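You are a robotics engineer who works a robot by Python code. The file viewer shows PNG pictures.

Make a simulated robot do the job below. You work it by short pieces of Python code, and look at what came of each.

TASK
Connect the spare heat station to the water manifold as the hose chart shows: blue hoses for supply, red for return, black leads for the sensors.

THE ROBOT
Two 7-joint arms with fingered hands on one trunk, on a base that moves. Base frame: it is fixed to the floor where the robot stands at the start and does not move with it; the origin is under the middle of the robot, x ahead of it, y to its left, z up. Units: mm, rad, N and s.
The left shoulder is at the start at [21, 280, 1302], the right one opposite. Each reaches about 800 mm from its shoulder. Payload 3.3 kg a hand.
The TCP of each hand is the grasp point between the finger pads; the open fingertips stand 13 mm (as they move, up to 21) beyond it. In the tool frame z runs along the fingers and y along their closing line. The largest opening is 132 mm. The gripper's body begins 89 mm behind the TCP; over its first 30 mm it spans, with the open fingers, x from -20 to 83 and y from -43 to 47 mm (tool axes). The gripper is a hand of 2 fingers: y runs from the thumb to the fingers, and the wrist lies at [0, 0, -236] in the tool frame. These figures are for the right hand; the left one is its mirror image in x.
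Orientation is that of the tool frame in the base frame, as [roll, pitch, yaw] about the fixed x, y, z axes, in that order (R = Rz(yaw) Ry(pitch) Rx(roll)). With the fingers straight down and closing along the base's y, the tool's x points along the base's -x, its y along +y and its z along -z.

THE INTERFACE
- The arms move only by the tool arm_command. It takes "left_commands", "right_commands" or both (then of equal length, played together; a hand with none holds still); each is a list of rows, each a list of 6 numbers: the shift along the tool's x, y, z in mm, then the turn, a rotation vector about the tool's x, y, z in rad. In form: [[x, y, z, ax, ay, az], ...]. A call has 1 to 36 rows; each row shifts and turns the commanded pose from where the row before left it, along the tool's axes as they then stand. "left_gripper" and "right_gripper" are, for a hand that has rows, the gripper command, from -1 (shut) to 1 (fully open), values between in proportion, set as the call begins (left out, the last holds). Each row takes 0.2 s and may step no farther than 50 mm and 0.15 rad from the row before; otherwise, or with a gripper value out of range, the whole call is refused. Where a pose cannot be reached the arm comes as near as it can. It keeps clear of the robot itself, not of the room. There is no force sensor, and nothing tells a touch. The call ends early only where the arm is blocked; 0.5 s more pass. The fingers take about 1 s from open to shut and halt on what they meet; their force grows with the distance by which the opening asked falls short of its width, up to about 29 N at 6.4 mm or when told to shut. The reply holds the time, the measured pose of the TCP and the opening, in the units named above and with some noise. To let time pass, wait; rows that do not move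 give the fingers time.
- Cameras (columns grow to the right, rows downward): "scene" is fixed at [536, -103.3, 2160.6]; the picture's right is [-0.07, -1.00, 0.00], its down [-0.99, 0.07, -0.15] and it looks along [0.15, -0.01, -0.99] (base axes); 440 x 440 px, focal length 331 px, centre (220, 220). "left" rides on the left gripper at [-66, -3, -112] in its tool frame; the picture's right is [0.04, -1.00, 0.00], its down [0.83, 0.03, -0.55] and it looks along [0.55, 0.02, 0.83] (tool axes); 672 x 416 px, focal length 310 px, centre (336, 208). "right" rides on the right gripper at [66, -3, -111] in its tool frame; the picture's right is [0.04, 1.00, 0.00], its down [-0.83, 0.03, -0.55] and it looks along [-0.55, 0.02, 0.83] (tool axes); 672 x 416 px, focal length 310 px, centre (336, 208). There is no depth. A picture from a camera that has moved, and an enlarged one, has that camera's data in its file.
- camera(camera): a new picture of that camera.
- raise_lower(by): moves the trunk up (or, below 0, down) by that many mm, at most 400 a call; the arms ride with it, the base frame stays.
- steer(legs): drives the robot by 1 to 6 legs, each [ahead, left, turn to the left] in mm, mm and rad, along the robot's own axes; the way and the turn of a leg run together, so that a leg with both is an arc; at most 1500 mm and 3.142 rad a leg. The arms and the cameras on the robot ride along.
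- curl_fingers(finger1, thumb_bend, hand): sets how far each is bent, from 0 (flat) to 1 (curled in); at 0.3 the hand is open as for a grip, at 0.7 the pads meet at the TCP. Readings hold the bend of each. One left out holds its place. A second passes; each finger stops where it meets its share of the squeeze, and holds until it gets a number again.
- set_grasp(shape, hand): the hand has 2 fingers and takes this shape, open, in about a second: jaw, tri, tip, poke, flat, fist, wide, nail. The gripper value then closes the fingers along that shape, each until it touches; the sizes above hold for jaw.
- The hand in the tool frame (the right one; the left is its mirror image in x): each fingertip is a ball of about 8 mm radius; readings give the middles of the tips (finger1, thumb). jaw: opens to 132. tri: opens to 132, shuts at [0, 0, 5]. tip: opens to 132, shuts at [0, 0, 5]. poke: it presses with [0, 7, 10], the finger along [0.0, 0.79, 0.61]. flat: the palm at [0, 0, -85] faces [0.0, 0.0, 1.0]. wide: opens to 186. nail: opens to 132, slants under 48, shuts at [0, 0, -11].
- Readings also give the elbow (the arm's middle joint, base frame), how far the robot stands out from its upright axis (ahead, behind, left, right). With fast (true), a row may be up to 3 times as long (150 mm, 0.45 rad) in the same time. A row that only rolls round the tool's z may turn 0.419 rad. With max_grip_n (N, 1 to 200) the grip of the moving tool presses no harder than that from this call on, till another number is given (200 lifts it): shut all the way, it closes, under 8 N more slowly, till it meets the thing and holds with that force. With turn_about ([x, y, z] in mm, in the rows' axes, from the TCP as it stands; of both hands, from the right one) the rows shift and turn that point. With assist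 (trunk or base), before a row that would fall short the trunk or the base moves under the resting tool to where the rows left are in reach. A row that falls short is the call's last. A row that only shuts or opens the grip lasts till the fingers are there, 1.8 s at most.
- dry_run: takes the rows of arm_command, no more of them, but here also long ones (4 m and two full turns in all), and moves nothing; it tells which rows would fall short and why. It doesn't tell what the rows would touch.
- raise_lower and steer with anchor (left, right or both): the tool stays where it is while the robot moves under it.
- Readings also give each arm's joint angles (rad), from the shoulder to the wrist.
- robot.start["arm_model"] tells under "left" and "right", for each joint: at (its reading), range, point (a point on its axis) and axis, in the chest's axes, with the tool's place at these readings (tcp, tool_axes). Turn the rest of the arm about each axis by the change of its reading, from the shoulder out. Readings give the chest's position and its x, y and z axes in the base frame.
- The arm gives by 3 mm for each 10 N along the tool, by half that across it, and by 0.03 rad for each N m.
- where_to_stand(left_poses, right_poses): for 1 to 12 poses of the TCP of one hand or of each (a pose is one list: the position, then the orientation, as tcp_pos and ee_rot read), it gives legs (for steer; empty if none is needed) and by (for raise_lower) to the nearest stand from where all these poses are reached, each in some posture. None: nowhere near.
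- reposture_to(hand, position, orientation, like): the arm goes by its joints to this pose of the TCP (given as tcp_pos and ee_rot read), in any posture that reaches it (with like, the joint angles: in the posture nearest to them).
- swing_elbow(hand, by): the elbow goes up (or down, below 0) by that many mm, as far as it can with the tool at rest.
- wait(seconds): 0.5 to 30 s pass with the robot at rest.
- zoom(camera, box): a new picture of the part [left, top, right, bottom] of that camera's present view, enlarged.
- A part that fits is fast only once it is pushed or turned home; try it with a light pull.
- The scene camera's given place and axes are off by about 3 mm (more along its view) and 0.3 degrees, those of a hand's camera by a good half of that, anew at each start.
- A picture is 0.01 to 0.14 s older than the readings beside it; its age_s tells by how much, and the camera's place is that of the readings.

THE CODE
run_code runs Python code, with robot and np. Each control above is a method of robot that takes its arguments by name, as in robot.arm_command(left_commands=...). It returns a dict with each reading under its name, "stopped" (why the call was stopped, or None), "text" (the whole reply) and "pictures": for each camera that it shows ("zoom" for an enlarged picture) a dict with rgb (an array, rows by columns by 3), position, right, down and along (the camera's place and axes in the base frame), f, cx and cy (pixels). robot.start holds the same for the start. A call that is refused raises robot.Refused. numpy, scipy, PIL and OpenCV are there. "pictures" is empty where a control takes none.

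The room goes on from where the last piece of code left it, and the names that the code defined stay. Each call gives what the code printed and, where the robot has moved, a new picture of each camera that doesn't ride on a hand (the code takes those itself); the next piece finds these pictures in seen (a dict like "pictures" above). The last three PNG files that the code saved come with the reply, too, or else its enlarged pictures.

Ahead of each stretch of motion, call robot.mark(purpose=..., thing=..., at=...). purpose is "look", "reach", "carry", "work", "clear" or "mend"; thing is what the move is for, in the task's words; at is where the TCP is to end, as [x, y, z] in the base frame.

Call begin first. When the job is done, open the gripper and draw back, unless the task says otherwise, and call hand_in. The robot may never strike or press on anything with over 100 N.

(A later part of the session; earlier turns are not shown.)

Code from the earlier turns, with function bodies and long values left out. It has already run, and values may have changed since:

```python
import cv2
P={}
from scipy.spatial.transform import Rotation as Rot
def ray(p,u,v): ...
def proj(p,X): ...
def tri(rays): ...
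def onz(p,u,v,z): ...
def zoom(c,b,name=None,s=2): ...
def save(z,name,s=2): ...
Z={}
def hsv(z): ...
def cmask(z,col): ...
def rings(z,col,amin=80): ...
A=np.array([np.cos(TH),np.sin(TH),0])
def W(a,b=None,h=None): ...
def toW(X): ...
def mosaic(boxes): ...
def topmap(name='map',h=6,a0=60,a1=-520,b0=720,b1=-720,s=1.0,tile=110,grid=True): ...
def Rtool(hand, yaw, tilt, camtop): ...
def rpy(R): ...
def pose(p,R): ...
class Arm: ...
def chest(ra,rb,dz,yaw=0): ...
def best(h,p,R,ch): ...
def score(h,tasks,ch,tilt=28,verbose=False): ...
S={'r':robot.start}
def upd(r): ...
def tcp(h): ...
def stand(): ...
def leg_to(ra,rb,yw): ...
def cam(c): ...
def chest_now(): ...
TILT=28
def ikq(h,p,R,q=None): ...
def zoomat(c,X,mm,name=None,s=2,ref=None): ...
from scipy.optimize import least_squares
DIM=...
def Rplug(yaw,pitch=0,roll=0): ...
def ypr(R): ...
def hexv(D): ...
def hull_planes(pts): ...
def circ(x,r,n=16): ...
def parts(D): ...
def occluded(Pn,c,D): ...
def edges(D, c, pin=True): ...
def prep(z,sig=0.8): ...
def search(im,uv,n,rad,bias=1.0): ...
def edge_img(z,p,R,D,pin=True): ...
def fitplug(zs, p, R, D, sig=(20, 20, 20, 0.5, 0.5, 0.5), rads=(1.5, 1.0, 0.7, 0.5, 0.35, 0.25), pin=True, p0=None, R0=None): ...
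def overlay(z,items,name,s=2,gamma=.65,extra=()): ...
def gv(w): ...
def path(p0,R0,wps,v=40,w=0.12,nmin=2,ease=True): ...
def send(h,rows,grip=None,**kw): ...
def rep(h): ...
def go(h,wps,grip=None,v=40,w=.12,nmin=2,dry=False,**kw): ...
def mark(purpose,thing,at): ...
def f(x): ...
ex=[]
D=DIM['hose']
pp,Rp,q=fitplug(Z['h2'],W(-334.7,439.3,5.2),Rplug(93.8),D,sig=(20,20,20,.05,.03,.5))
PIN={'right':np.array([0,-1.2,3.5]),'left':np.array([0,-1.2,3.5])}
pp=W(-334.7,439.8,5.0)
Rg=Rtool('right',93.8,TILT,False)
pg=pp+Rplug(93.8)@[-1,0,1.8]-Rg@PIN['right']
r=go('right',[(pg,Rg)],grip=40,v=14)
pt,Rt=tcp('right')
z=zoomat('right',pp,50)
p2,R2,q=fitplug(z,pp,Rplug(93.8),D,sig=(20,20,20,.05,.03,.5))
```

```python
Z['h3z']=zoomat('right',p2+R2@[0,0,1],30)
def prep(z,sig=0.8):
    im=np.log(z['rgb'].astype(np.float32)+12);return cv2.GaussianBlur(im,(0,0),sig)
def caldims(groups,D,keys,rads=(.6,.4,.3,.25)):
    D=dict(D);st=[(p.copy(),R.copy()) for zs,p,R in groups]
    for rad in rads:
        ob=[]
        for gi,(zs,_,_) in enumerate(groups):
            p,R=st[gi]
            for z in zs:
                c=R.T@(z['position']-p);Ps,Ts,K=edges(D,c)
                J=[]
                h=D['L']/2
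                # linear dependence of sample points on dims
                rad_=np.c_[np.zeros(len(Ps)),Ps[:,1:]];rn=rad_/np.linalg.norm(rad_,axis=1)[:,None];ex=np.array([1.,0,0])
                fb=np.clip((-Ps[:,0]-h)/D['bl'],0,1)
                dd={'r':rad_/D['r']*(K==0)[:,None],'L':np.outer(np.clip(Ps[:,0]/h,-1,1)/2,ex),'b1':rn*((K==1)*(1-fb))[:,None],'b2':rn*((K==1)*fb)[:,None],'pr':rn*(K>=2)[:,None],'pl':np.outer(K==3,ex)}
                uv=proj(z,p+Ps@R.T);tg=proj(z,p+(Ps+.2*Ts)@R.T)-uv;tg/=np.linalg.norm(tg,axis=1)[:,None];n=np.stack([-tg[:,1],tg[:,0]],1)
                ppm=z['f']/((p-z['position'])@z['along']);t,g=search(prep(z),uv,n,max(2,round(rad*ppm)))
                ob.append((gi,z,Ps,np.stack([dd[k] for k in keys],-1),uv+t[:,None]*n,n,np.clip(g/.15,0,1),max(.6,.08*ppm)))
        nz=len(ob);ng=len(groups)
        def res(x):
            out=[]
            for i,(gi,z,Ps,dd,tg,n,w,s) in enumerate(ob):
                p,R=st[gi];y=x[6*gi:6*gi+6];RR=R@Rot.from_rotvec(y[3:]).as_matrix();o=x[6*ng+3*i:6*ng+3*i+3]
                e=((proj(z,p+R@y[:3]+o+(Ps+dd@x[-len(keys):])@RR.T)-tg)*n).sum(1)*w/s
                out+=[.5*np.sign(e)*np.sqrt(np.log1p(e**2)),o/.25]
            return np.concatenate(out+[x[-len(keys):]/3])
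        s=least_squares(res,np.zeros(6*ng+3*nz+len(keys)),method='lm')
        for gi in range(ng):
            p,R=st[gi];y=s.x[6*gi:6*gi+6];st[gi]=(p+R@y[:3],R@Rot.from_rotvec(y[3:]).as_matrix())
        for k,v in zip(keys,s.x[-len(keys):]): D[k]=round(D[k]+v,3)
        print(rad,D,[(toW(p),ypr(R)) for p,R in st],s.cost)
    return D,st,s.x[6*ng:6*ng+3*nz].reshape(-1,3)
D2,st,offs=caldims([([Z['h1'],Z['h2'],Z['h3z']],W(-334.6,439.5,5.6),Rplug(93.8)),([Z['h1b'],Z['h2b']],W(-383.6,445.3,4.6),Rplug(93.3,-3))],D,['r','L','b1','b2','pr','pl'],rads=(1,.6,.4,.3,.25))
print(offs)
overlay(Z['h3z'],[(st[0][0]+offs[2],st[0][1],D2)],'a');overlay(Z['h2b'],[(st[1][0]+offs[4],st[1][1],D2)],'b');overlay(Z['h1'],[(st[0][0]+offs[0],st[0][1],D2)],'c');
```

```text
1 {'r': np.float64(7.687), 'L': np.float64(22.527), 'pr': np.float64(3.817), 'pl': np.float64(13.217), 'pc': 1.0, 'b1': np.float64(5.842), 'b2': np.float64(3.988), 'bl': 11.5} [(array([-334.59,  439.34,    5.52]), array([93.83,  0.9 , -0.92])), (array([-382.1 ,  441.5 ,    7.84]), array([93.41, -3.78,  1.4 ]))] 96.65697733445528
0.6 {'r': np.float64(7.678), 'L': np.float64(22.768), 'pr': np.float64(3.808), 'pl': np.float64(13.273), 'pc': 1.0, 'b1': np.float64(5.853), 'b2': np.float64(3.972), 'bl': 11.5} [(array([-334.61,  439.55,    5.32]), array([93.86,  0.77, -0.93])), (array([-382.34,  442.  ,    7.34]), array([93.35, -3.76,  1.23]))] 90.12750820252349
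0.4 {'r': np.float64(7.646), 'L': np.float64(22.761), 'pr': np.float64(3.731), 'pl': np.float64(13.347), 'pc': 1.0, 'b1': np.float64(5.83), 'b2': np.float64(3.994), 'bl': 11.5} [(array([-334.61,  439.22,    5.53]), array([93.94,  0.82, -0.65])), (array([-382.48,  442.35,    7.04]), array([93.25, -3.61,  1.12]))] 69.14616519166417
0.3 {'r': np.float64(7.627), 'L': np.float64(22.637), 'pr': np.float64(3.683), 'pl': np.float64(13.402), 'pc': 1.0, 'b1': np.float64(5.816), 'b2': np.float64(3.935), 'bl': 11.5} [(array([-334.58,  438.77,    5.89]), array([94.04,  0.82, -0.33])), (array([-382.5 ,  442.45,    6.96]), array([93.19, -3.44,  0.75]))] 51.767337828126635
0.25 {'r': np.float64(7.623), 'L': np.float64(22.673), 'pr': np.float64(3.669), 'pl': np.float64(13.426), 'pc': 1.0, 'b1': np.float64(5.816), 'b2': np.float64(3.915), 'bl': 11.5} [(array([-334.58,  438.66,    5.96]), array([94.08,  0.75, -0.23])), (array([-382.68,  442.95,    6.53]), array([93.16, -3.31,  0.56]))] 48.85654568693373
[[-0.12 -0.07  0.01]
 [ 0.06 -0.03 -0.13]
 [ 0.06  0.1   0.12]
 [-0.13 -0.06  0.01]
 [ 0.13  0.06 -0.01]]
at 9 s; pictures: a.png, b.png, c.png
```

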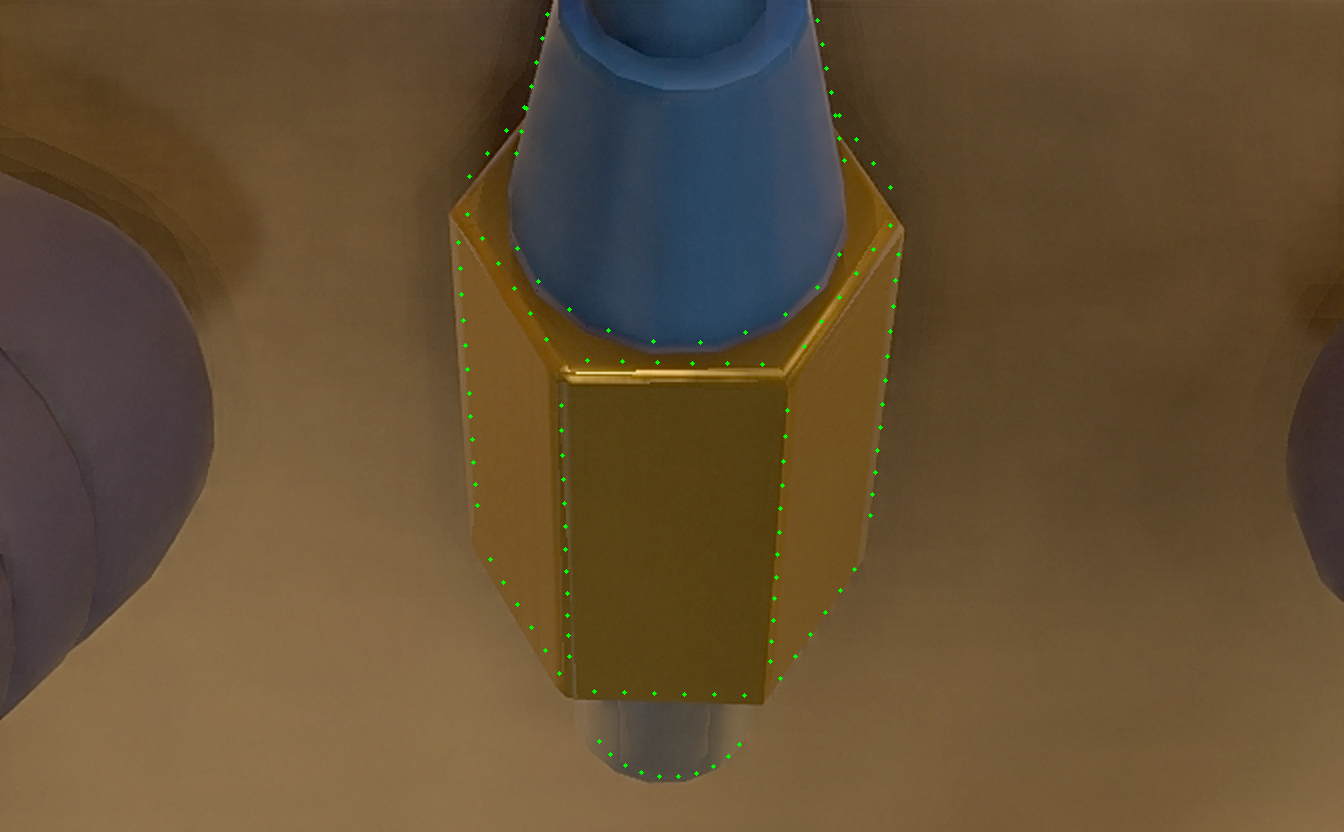

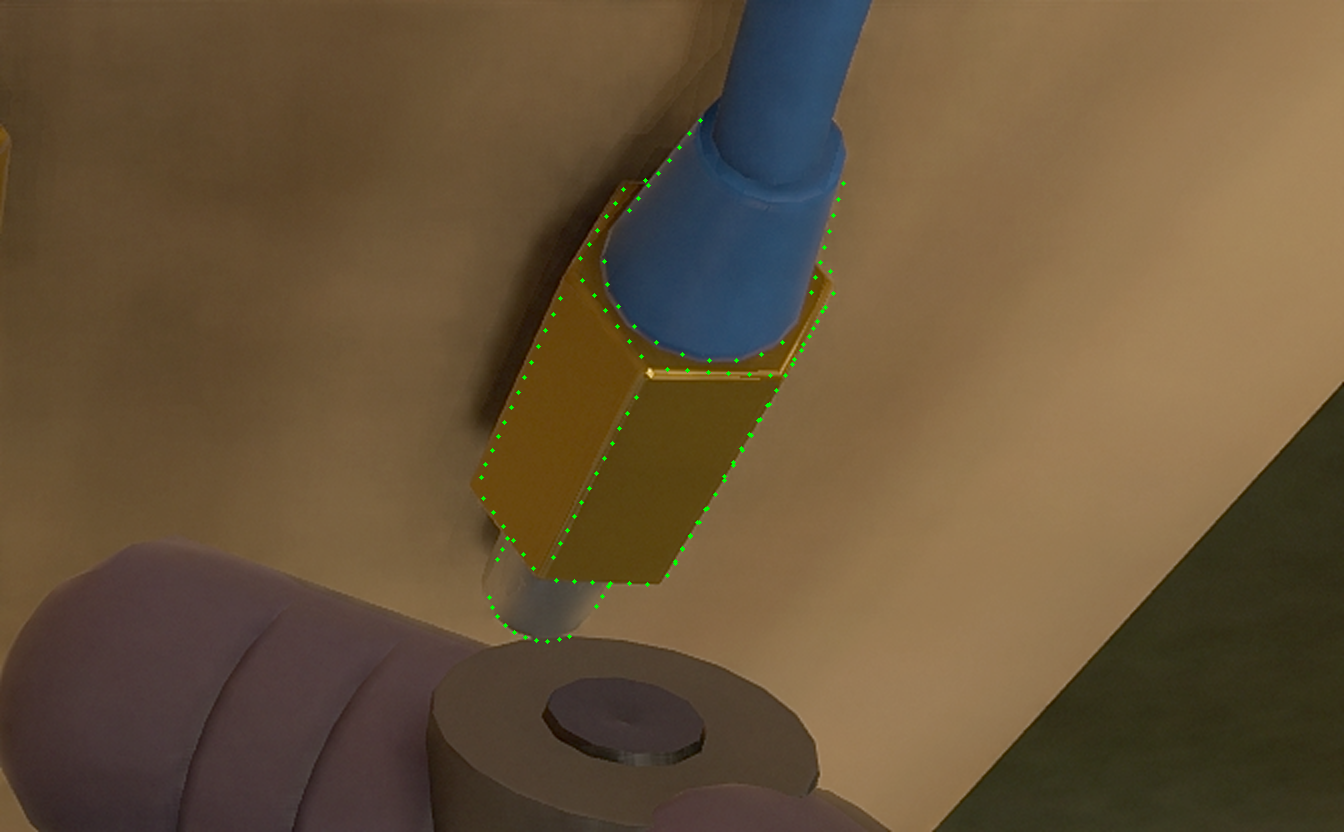

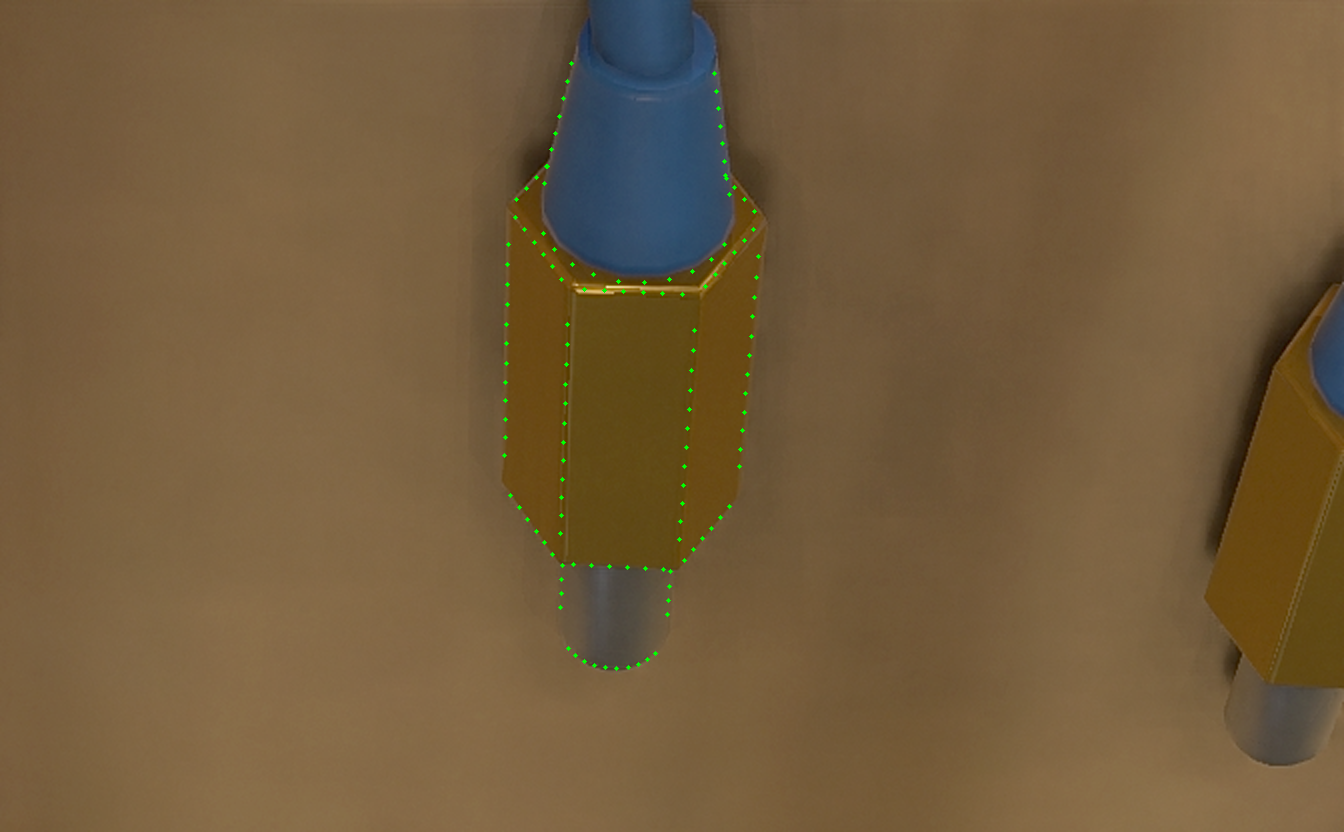

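```python
def edges_full(D,c0=None,c=None,Dref=None):
    # returns all sample points (fixed count for given visibility reference), tangents, weights
    h=D['L']/2;bv=D.get('bv',.4);v=hexv(D);vi=v*(1-bv/.866/D['r']);Ps=[];Ts=[];K=[];Wt=[]
    def seg(a,b,n,k,w):
        a=np.array(a,float);b=np.array(b,float)
        for t in np.linspace(.12,.88,n): Ps.append(a+(b-a)*t);Ts.append(b-a);K.append(k);Wt.append(w)
    Dr=Dref or D;hr=Dr['L']/2;vr=hexv(Dr)
    an=np.radians(np.arange(6)*60+30);N=np.stack([np.zeros(6),np.cos(an),np.sin(an)],1)
    sv=[N[i]@(c-[0,*vr[i]])>0 for i in range(6)]
    for i in range(6):
        j=(i+1)%6
        if sv[i] or sv[i-1]:
            sil=sv[i]!=sv[i-1];k=1 if sil else .985
            seg([-h+bv,*v[i]*k],[h-bv,*v[i]*k],12,0 if sil else 4,1 if sil else .35)
        for s in(-1,1):
            bvis=(N[i]+[s,0,0])@(c-[s*(hr-bv),*vr[i]])>0;ev=s*c[0]>hr
            if sv[i]!=bvis: seg([s*(h-bv),*v[i]],[s*(h-bv),*v[j]],6,0,1)
            elif ev!=bvis: seg([s*h,*vi[i]],[s*h,*vi[j]],6,0,1)
            elif bvis: seg([s*(h-bv/2),*(v[i]+vi[i])/2],[s*(h-bv/2),*(v[j]+vi[j])/2],6,4,.25)
    ph=np.arctan2(c[2],c[1]);rho=np.hypot(c[1],c[2])
    def side(x0,r0,x1,r1,n,k,w):
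        m=(r1-r0)/(x1-x0);cs=np.clip((r0+m*(c[0]-x0))/rho,-1,1)
        for s in(1,-1):
            a=ph+s*np.arccos(cs);seg([x0,r0*np.cos(a),r0*np.sin(a)],[x1,r1*np.cos(a),r1*np.sin(a)],n,k,w)
    def arc(x,r,n,k,w,wt):
        for a in ph+np.linspace(-w,w,n): Ps.append(np.array([x,r*np.cos(a),r*np.sin(a)]));Ts.append(np.array([0,-np.sin(a),np.cos(a)]));K.append(k);Wt.append(wt)
    side(-h-D['bl'],D['b2'],-h,D['b1'],10,1,1)
    if c[0]<-hr: arc(-h,D['b1'],20,1,1.5,1)
    side(h,D['pr'],h+D['pl']-D['pc'],D['pr'],8,2,.6)
    if c[0]<hr: arc(h+D['pl']-D['pc']*.8,D['pr']-D['pc']*.1,12,3,1.1,.8)
    Ts=np.array(Ts);return np.array(Ps),Ts/np.linalg.norm(Ts,axis=1)[:,None],np.array(K),np.array(Wt)
def edge_img(z,p,R,D,pin=True,full=False):
    c=R.T@(z['position']-p);Ps,Ts,K,Wt=edges_full(D,c=c)
    uv=proj(z,p+Ps@R.T);tg=proj(z,p+(Ps+.2*Ts)@R.T)-uv;tg/=np.linalg.norm(tg,axis=1)[:,None]+1e-9
    H,Wd=z['rgb'].shape[:2];ok=(uv[:,0]>2)&(uv[:,0]<Wd-2)&(uv[:,1]>2)&(uv[:,1]<H-2)
    Dq={k:v for k,v in D.items()};Dq['r']-=.3;Dq['L']-=.3
    ok&=~occluded(Ps,c,{k:round(float(v),1) for k,v in Dq.items()})
    if not pin: ok&=(K!=2)&(K!=3)
    if z.get('mask') is not None: ok&=z['mask'][uv[:,1].astype(int).clip(0,H-1),uv[:,0].astype(int).clip(0,Wd-1)]
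    n=np.stack([-tg[:,1],tg[:,0]],1)
    if full: return Ps[ok],uv[ok],n[ok],Wt[ok],ok,c
    return Ps[ok],uv[ok],n[ok],Wt[ok]
def gn(res,n,it=6,eps=None):
    # res(x)->(data residuals in sigmas, weights, prior residuals); IRLS with Cauchy loss
    x=np.zeros(n)
    for k in range(it):
        e,w,pr=res(x);J=[];Jp=[]
        for i in range(n):
            d=np.zeros(n);d[i]=1e-4;e2,_,p2=res(x+d);J.append((e2-e)/1e-4);Jp.append((p2-pr)/1e-4)
        J=np.array(J).T;Jp=np.array(Jp).T;ww=.25*w/(1+e**2)
        Hs=J.T@(J*ww[:,None])+Jp.T@Jp+1e-9*np.eye(n)
        x=x-np.linalg.solve(Hs,J.T@(ww*e)+Jp.T@pr)
    return x,Hs
def fitplug(zs,p,R,D,sig=(20,20,20,.5,.5,.5),rads=(1.5,1.0,.7,.5,.4,.3),pin=True,p0=None,R0=None):
    if isinstance(zs,dict): zs=[zs]
    ims=[prep(z) for z in zs];p=np.array(p,float);p0=p.copy() if p0 is None else p0;R0=R.copy() if R0 is None else R0
    for rad in rads:
        ob=[]
        for z,im in zip(zs,ims):
            Ps,uv,n,Wt=edge_img(z,p,R,D,pin);ppm=z['f']/((p-z['position'])@z['along'])
            t,g=search(im,uv,n,max(2,round(rad*ppm)))
            ob.append((z,Ps,uv+t[:,None]*n,n,np.clip(g/.15,0,1)*Wt,max(.5,rad*ppm/4)))
        def res(x):
            pp=p+R@x[:3];RR=R@Rot.from_rotvec(x[3:]).as_matrix()
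            return (np.concatenate([((proj(z,pp+Ps@RR.T)-tg)*n).sum(1)/s for z,Ps,tg,n,w,s in ob]),np.concatenate([o[4] for o in ob]),
                    np.r_[R0.T@(pp-p0),Rot.from_matrix(R0.T@RR).as_rotvec()]/sig)
        x,Hs=gn(res,6,4);e,w,_=res(x)
        p=p+R@x[:3];R=R@Rot.from_rotvec(x[3:]).as_matrix()
    return p,R,round(float(((abs(e)<1.5)*w).sum()/len(w)),2)
def caldims(groups,D,keys,rads=(.6,.4,.3,.25),osig=.4):
    D=dict(D);st=[(p.copy(),R.copy()) for zs,p,R in groups];nz=sum(len(g[0]) for g in groups);ng=len(groups);off=np.zeros((nz,3))
    for rad in rads:
        ob=[]
        for gi,(zs,_,_) in enumerate(groups):
            p,R=st[gi]
            for z in zs:
                Ps,uv,n,Wt,ok,c=edge_img(z,p+off[len(ob)],R,D,full=True)
                dd=np.stack([(edges_full({**D,k:D[k]+.01},c=c,Dref=D)[0][ok]-Ps)/.01 for k in keys],-1)
                ppm=z['f']/((p-z['position'])@z['along']);t,g=search(prep(z),uv,n,max(2,round(rad*ppm)))
                ob.append((gi,z,Ps,dd,uv+t[:,None]*n,n,np.clip(g/.15,0,1)*Wt,max(.5,rad*ppm/4)))
        def res(x):
            out=[];o=off+x[6*ng:6*ng+3*nz].reshape(-1,3)
            for i,(gi,z,Ps,dd,tg,n,w,s) in enumerate(ob):
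                p,R=st[gi];y=x[6*gi:6*gi+6];RR=R@Rot.from_rotvec(y[3:]).as_matrix()
                out.append(((proj(z,p+R@y[:3]+o[i]+(Ps+dd@x[-len(keys):])@RR.T)-tg)*n).sum(1)/s)
            return np.concatenate(out),np.concatenate([o_[6] for o_ in ob]),np.r_[o.ravel()/osig,x[-len(keys):]/2]
        x,_=gn(res,6*ng+3*nz+len(keys));off=off+x[6*ng:6*ng+3*nz].reshape(-1,3)
        for gi in range(ng):
            p,R=st[gi];y=x[6*gi:6*gi+6];st[gi]=(p+R@y[:3],R@Rot.from_rotvec(y[3:]).as_matrix())
        for k,v in zip(keys,x[-len(keys):]): D[k]=round(float(D[k]+v),3)
    print(D,[(toW(p),ypr(R)) for p,R in st]);print(off)
    return D,st,off
D0=dict(r=7.7,L=23.4,pr=3.8,pl=13.4,pc=1.0,b1=5.8,b2=3.9,bl=11.5,bv=.4)
D2,st,offs=caldims([([Z['h1'],Z['h2'],Z['h3z']],W(-334.6,439,5.6),Rplug(93.9)),([Z['h1b'],Z['h2b']],W(-382.8,443.3,6),Rplug(93.3,-3))],D0,['r','L','b1','b2','pr','pl'],rads=(1,.8,.6,.6,.4,.4,.3,.3))
overlay(Z['h3z'],[(st[0][0]+offs[2],st[0][1],D2)],'a');overlay(Z['h2b'],[(st[1][0]+offs[4],st[1][1],D2)],'b')
for k in('h1','h2','h3','h3z'):
    p_,R_,q=fitplug(Z[k],st[0][0],st[0][1],D2);print(k,toW(p_),ypr(R_),q)
```

```text
{'r': 7.807, 'L': 23.921, 'pr': 3.902, 'pl': 13.528, 'pc': 1.0, 'b1': 5.893, 'b2': 3.994, 'bl': 11.5, 'bv': 0.4} [(array([-334.68,  440.44,    4.55]), array([93.84, -0.31, -0.89])), (array([-383.  ,  443.79,    5.8 ]), array([93.73, -4.94,  0.97]))]
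[[-0.16 -0.49 -0.26]
 [ 0.08  0.05 -0.36]
 [ 0.08  0.43  0.63]
 [-0.23 -0.3   0.13]
 [ 0.23  0.3  -0.13]]
h1 [-334.93  440.09    4.2 ] [93.84 -0.1  -1.07] 0.64
h2 [-334.61  440.62    4.07] [93.89 -0.33 -0.92] 0.58
h3 [-334.49  440.75    5.26] [93.73 -0.39 -0.82] 0.67
h3z [-334.51  440.83    5.21] [93.77 -0.31 -0.66] 0.71
at 9 s; pictures: a.png, b.png
```

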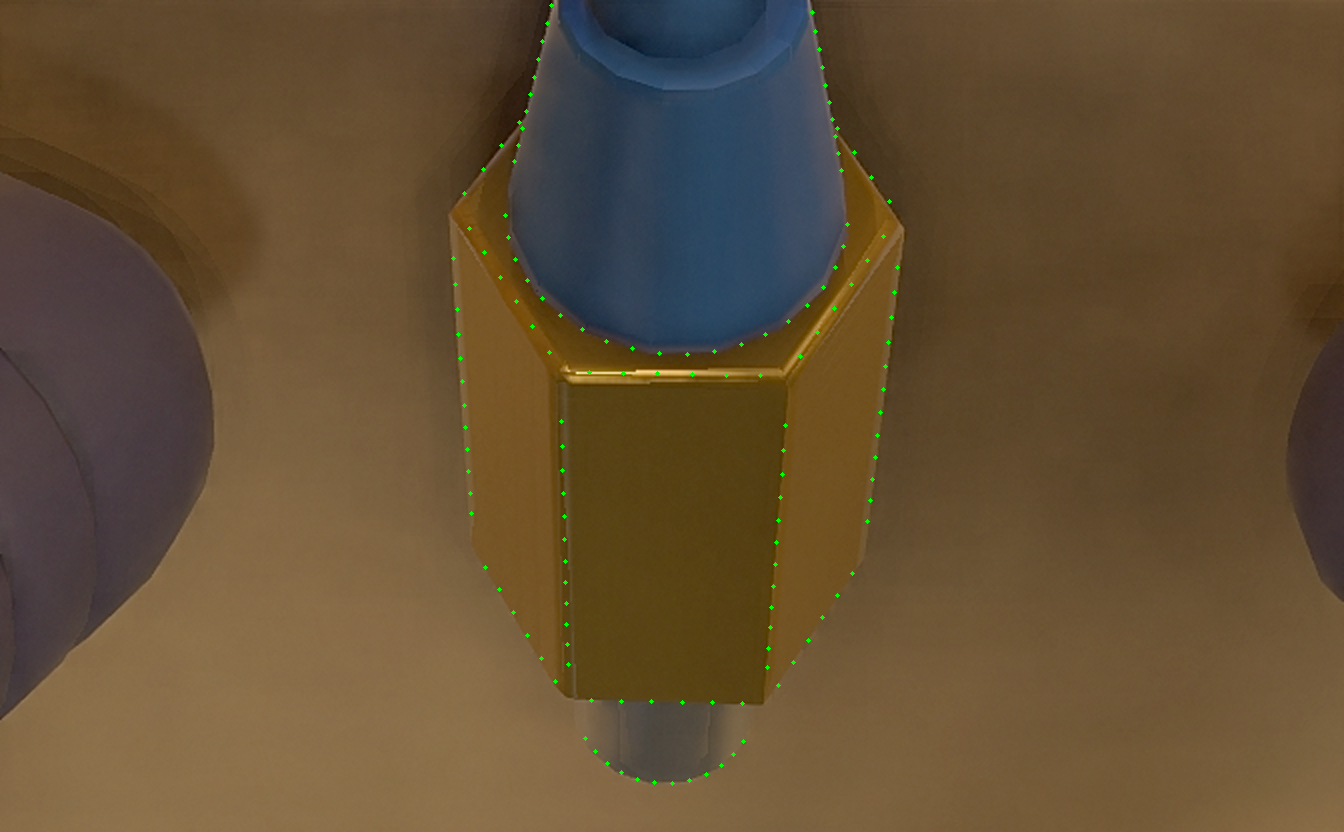

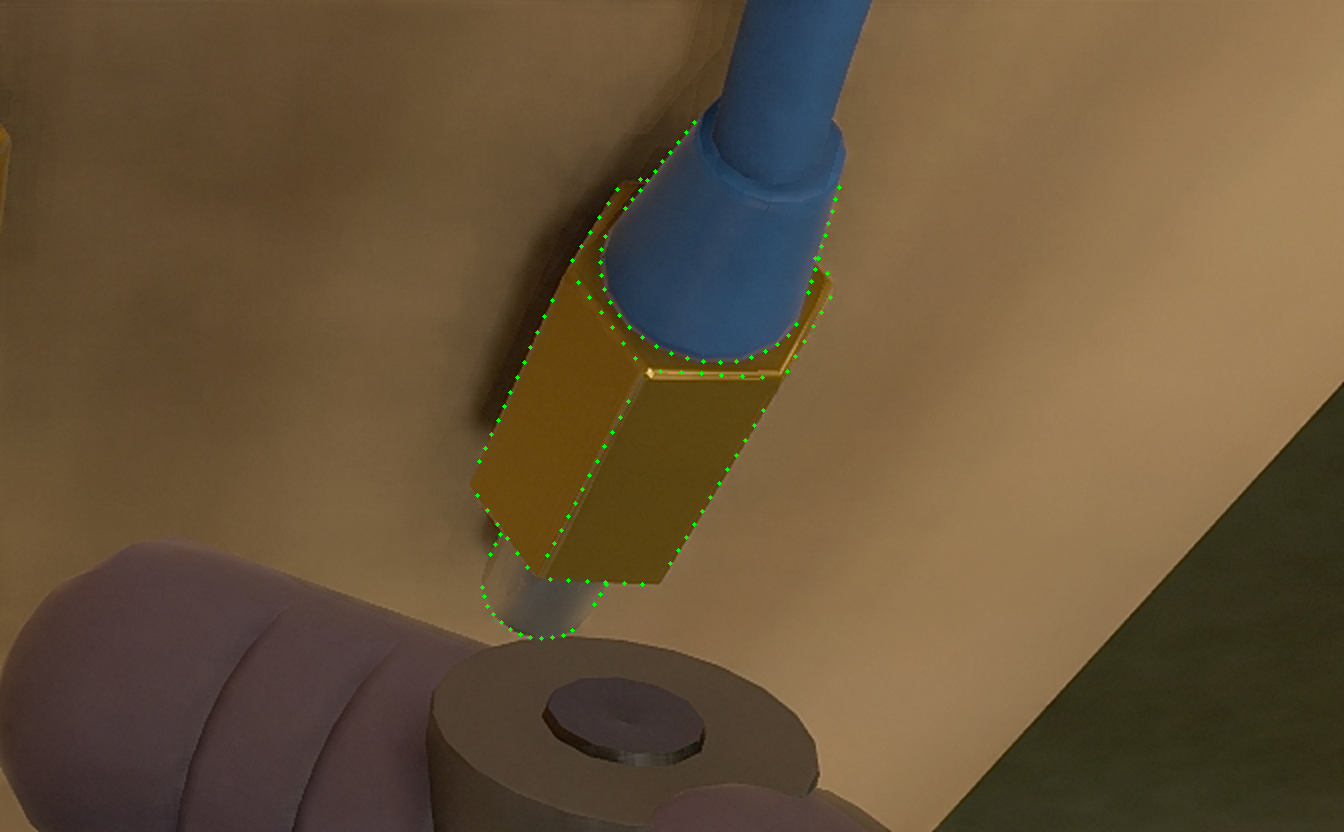

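```python
DIM['hose']=dict(r=7.83,L=24.0,pr=3.92,pl=13.6,pc=1.0,b1=5.91,b2=4.0,bl=11.5,bv=.4);D=DIM['hose']
p2,R2,q=fitplug(Z['h3z'],st[0][0],st[0][1],D);print('before',Rt.T@(p2-pt))
r=send('right',[[0,0,0,0,0,0]],grip=0);rep('right');print(S['r']['right_fingertips'],S['r']['right_bend'])
pt,Rt=tcp('right')
z=zoomat('right',p2,36)
p3,R3,q=fitplug(z,p2+Rt@[0,2,0],R2,D,rads=(2.5,2,1.5,1,.7,.5,.4,.3));print(toW(p3),ypr(R3),q,Rt.T@(p3-pt))
overlay(z,[(p3,R3,D)],'a');
```

```text
before [-1.51 -1.55  6.44]
right tcpW [-335.85  436.25   10.1 ] w 23.4 q [ 1.25  0.53 -1.77  2.   -0.82 -0.44 -0.06] t 9.6
[[0.1, 20.6, 4.7], [-0.1, -19.1, 5.6]] [0.62, 0.64]
[-338.31  440.56    4.52] [97.99 -0.4  -0.56] 0.67 [-1.33  2.19  7.02]
at 10 s; pictures: scene, a.png
```

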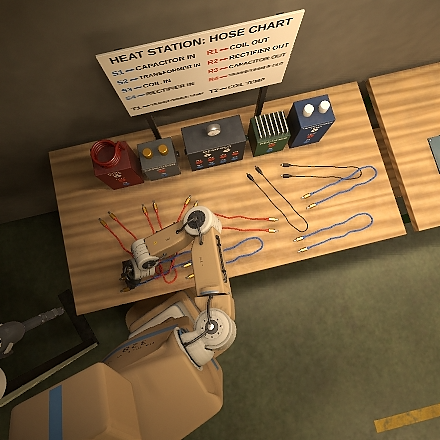

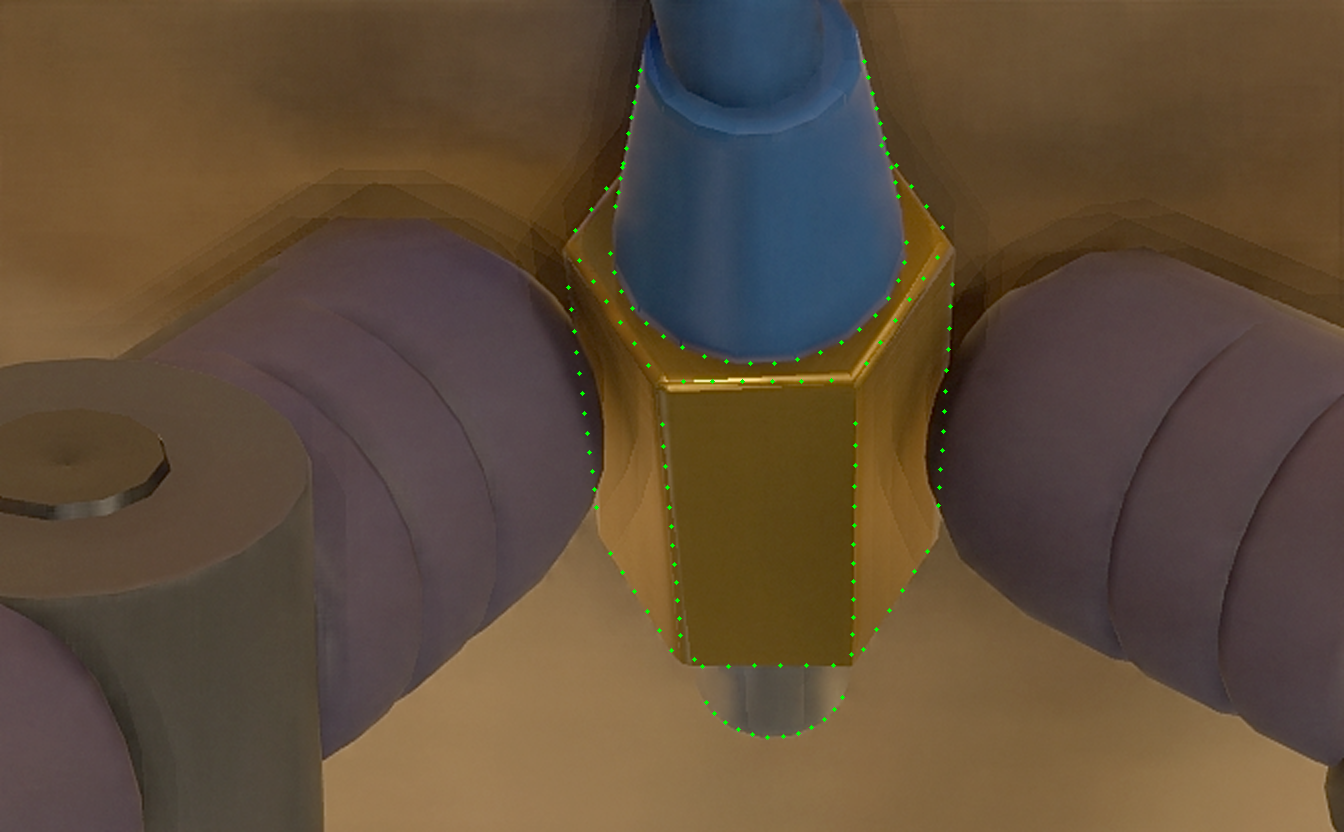

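```python
SOCK={'S1':(69,40),'S2':(23,40),'S3':(-23,40),'S4':(-69,40),'R1':(69,95),'R2':(23,95),'R3':(-23,95),'R4':(-69,95),'T1':(35,150),'T2':(-35,150),
'coilIN':(358,40),'coilOUT':(358,95),'coilT':(358,150),'capIN':(209,40),'capOUT':(209,95),'recIN':(-209.5,40),'recOUT':(-209.5,95),'trIN':(-359,40),'trOUT':(-359,95),'trT':(-359,150)}
def sock(k): return W(0,*SOCK[k])
G={}
def setgrip(h,p,R,kind):
    pt,Rt=tcp(h);G[h]=dict(p=Rt.T@(p-pt),R=Rt.T@R,kind=kind)
def held(h):
    pt,Rt=tcp(h);return pt+Rt@G[h]['p'],Rt@G[h]['R']
def tiplen(D): return D['L']/2+D['pl']
def align(a,b):
    c=np.cross(a,b);s=np.linalg.norm(c)
    return Rot.from_rotvec(c/(s+1e-12)*np.arctan2(s,a@b)).as_matrix()
def inspose(h,X,gap,Rn=None,tilt=None):
    g=G[h];Dk=DIM[g['kind']]
    if Rn is None: Rn=Rtool(h,0,tilt or TILT,False)
    R=align(Rn@g['R'][:,0],A)@Rn
    return X-A*(gap+tiplen(Dk))-R@g['p'],R
setgrip('right',p3,R3,'hose')
pe,Re=inspose('right',sock('S1'),20)
T=lambda y,h='right',t=None:Rtool(h,y,t or TILT,False)
wps=[(W(-332,436,40),T(93),14),(W(-270,415,85),T(58),35),(W(-180,300,95),T(15)),(W(-105,140,75),T(-4)),(pe,Re,25)]
go('right',wps,dry=True)
```

```text
24 every row is in reach
right fingertips at the last pose, as now bent (base frame): [[880.0, -46.0, 925.0], [883.0, -75.0, 926.0]]
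at 10 s; pictures: scene
```

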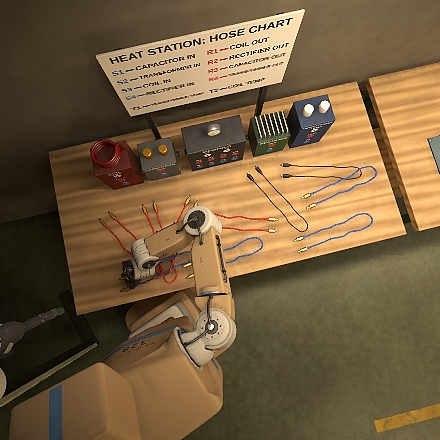

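```python
mark('carry','blue hose to S1',inspose('right',sock('S1'),-13.6)[0])
r=go('right',wps[:3])
p,R=held('right');z=zoomat('right',p,40)
p4,R4,q=fitplug(z,p,R,D,rads=(2.5,2,1.5,1,.7,.5,.4,.3));pt,Rt=tcp('right');print(toW(p4),ypr(R4),q,Rt.T@(p4-pt),np.degrees(Rot.from_matrix(R.T@R4).as_rotvec()))
overlay(z,[(p4,R4,D)],'a',s=1);save(cam('right'),'b')
_=topmap('c',a0=60,a1=-480,b0=620,b1=-100,s=1.5)
```

```text
rows 15 err [-1.11 -0.3  -1.3 ] [0.11 0.49 0.14]
right tcpW [-181.11  299.7    93.7 ] w 0.1 q [ 1.72  0.6  -1.98  2.15 -1.25 -0.56  1.62] t 13.6
[-166.65  305.87   80.73] [22.33 -6.43  7.4 ] 0.17 [-7.8   2.13 18.71] [7.15 5.75 2.79]
at 14 s; pictures: scene, a.png, b.png, c.png
```

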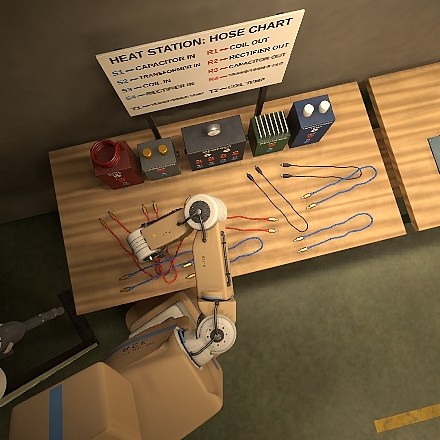

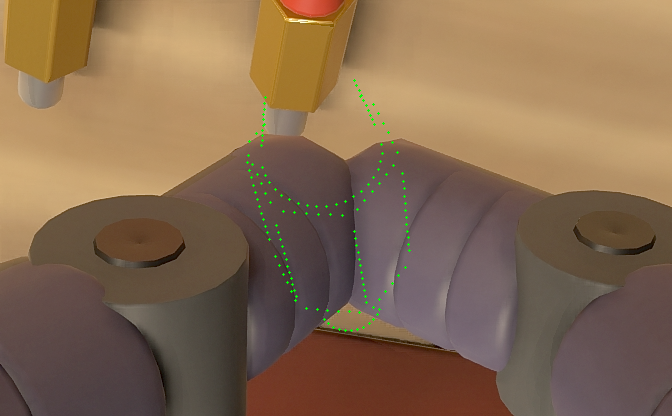

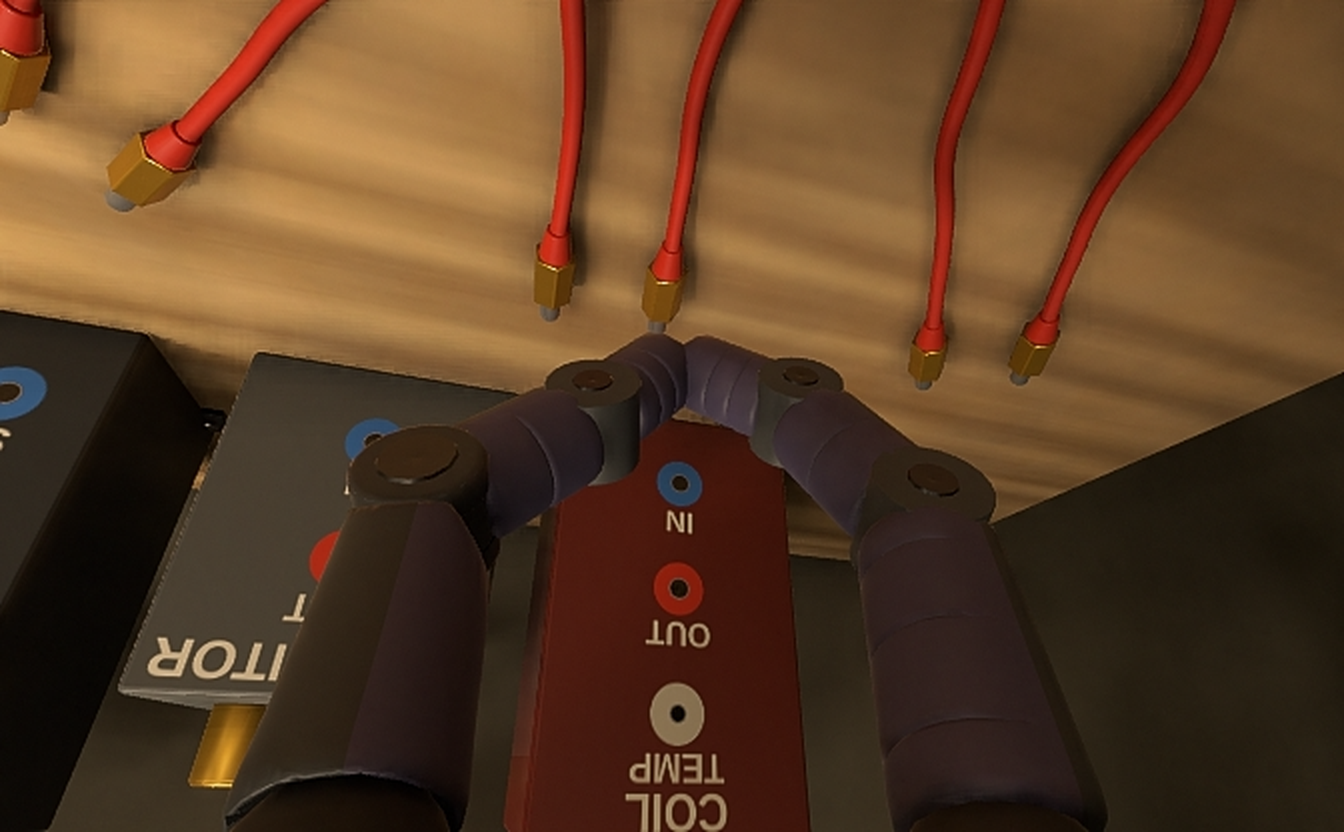

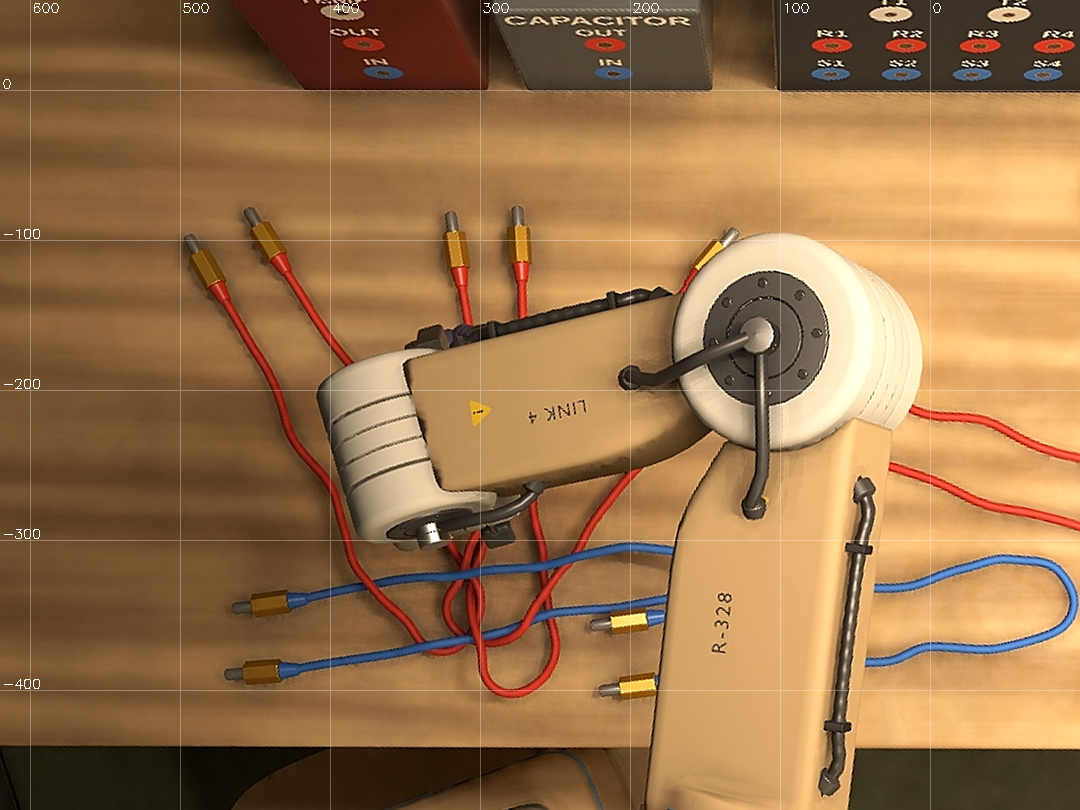

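```python
P['m1']=cam('right')
Z['shut']=zoomat('right',tcp('right')[0],40)
Z['coil1']=zoomat('right',sock('coilOUT'),150)
pp=W(-339,441,5)
mark('mend','blue hose',pp)
r=upd(robot.set_grasp(shape='nail',hand='right'));print(S['r']['right_fingertips'],S['r']['right_grip_width'])
Rg=T(97)
r=go('right',[(W(-260,380,85),T(55)),(pp+[0,0,5]-Rg[:,2]*40,Rg,25)],grip=30)
print(S['r']['right_fingertips'],S['r']['right_bend'])
pt,Rt=tcp('right')
overlay(cam('right'),[],'a');overlay(zoomat('right',pt+Rt@[0,0,-3],50),[],'b',gamma=.5);
```

```text
[[-0.4, 64.3, 9.4], [-0.3, -72.3, 5.7]] 120.6
rows 14 err [-1.62  1.53  0.78] [-0.19 -0.21 -0.09]
right tcpW [-338.33  423.89   46.1 ] w 31.8 q [ 1.49  0.54 -1.94  2.11 -0.74 -0.34  0.05] t 18.0
[[0.2, 22.8, -11.0], [0.1, -23.1, -10.8]] [0.66, 0.51]
at 18 s; pictures: scene, a.png, b.png
```

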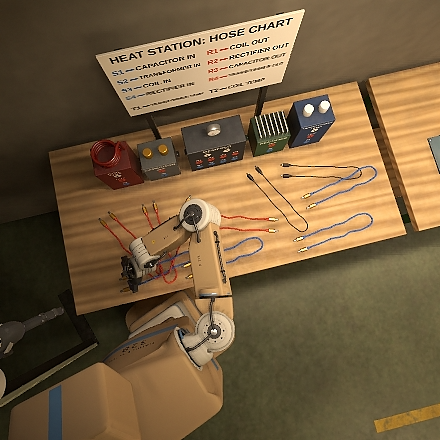

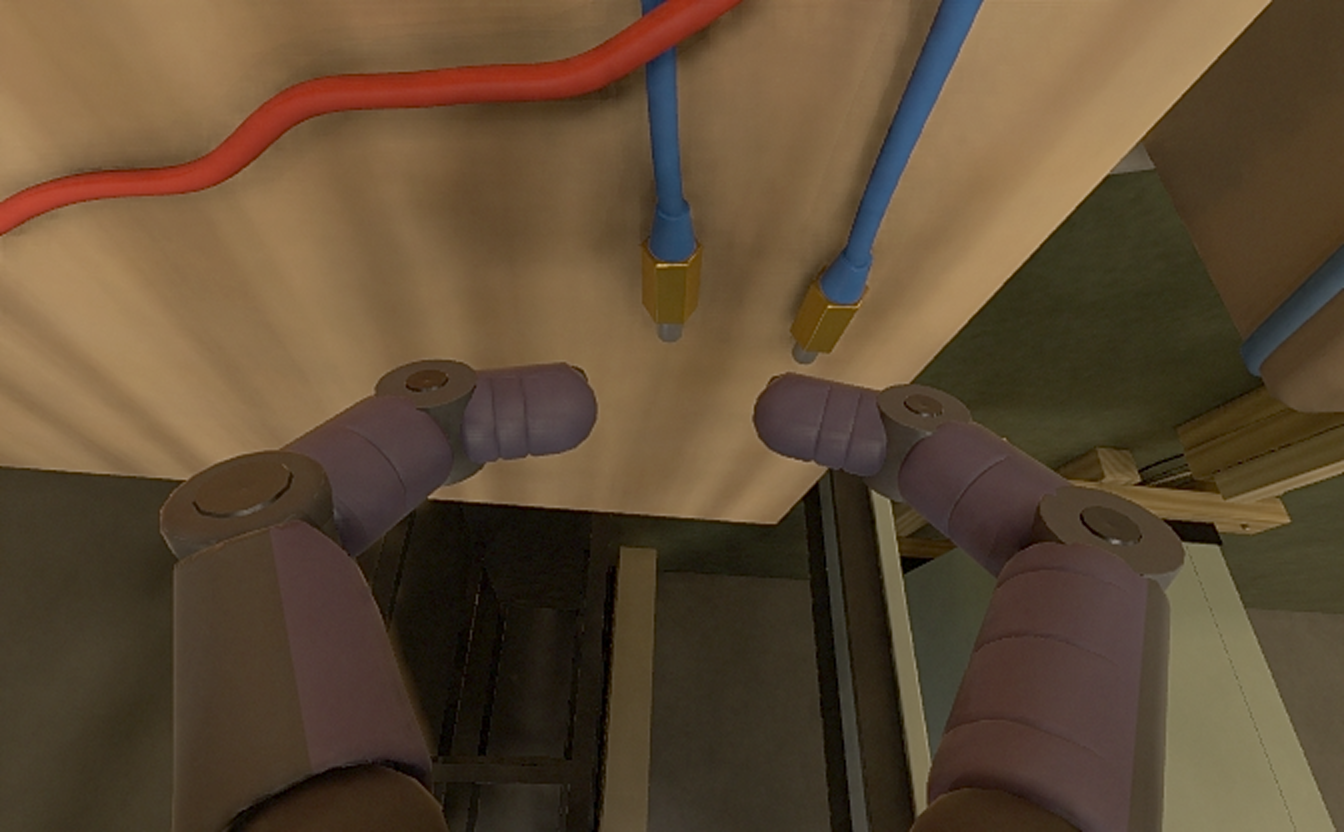

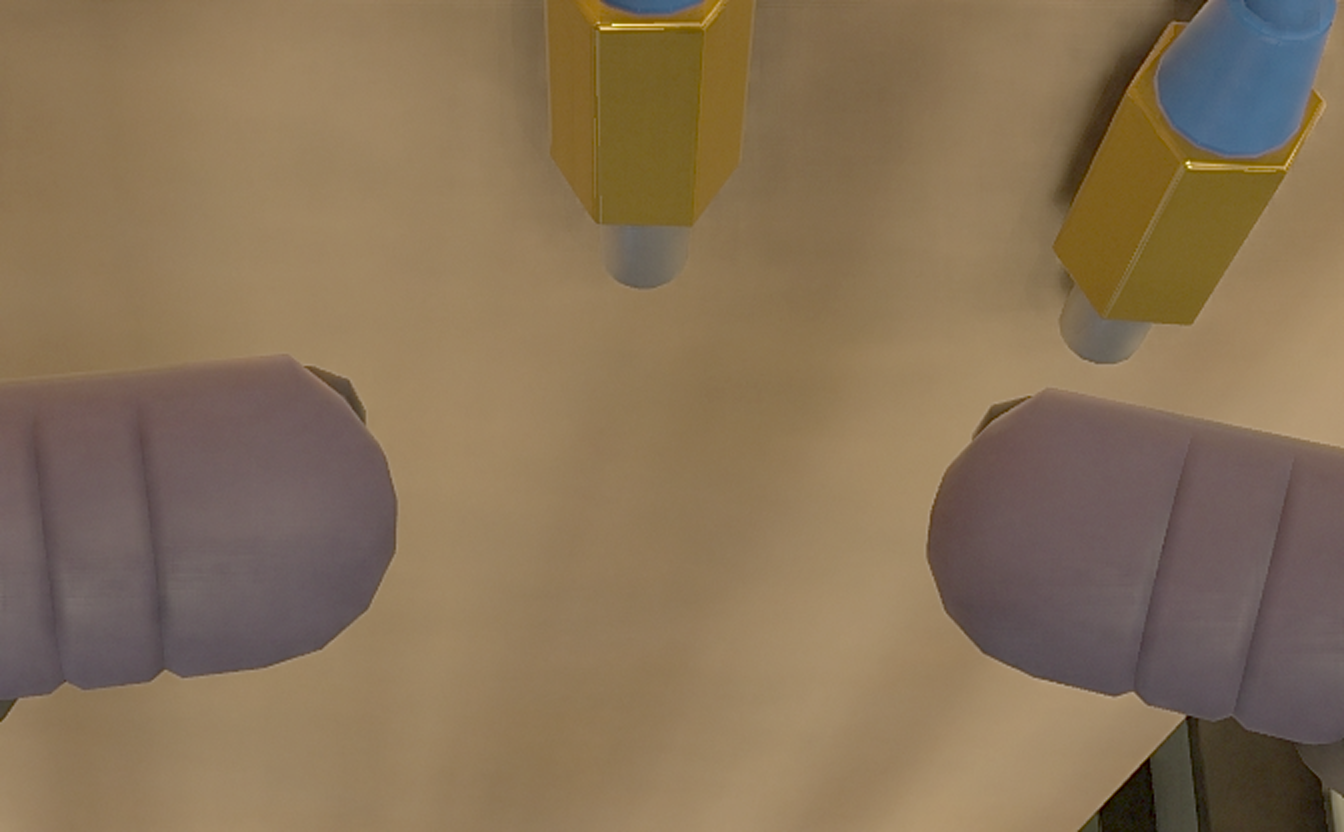

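```python
z=zoomat('right',pp,45)
p5,R5,q=fitplug(z,W(-339,441,5),Rplug(97),D,sig=(20,20,20,.1,.1,.3),rads=(3,2.5,2,1.5,1,.7,.5,.4,.3));print(toW(p5),ypr(R5),q)
overlay(z,[(p5,R5,D)],'a',s=1)
z=zoomat('right',pt+Rt@[0,0,-3],50);ex=[]
for tp in S['r']['right_fingertips']:
    c=pt+Rt@tp;a=np.linspace(0,6.28,40)
    ex.append(c+8*np.outer(np.cos(a),z['right'])+8*np.outer(np.sin(a),z['down']));ex.append(c)
overlay(z,[],'b',extra=ex,gamma=.5)
z=Z['shut'];
cp=np.array([66,-3,-111.]);
print(Rt.T@(cam('right')['position']-pt))
overlay(z,[],'c',gamma=.6);
```

```text
[-338.63  441.43    4.84] [97.81 -0.22 -1.05] 0.62
[  64.41   -3.65 -113.17]
at 18 s; pictures: a.png, b.png, c.png
```

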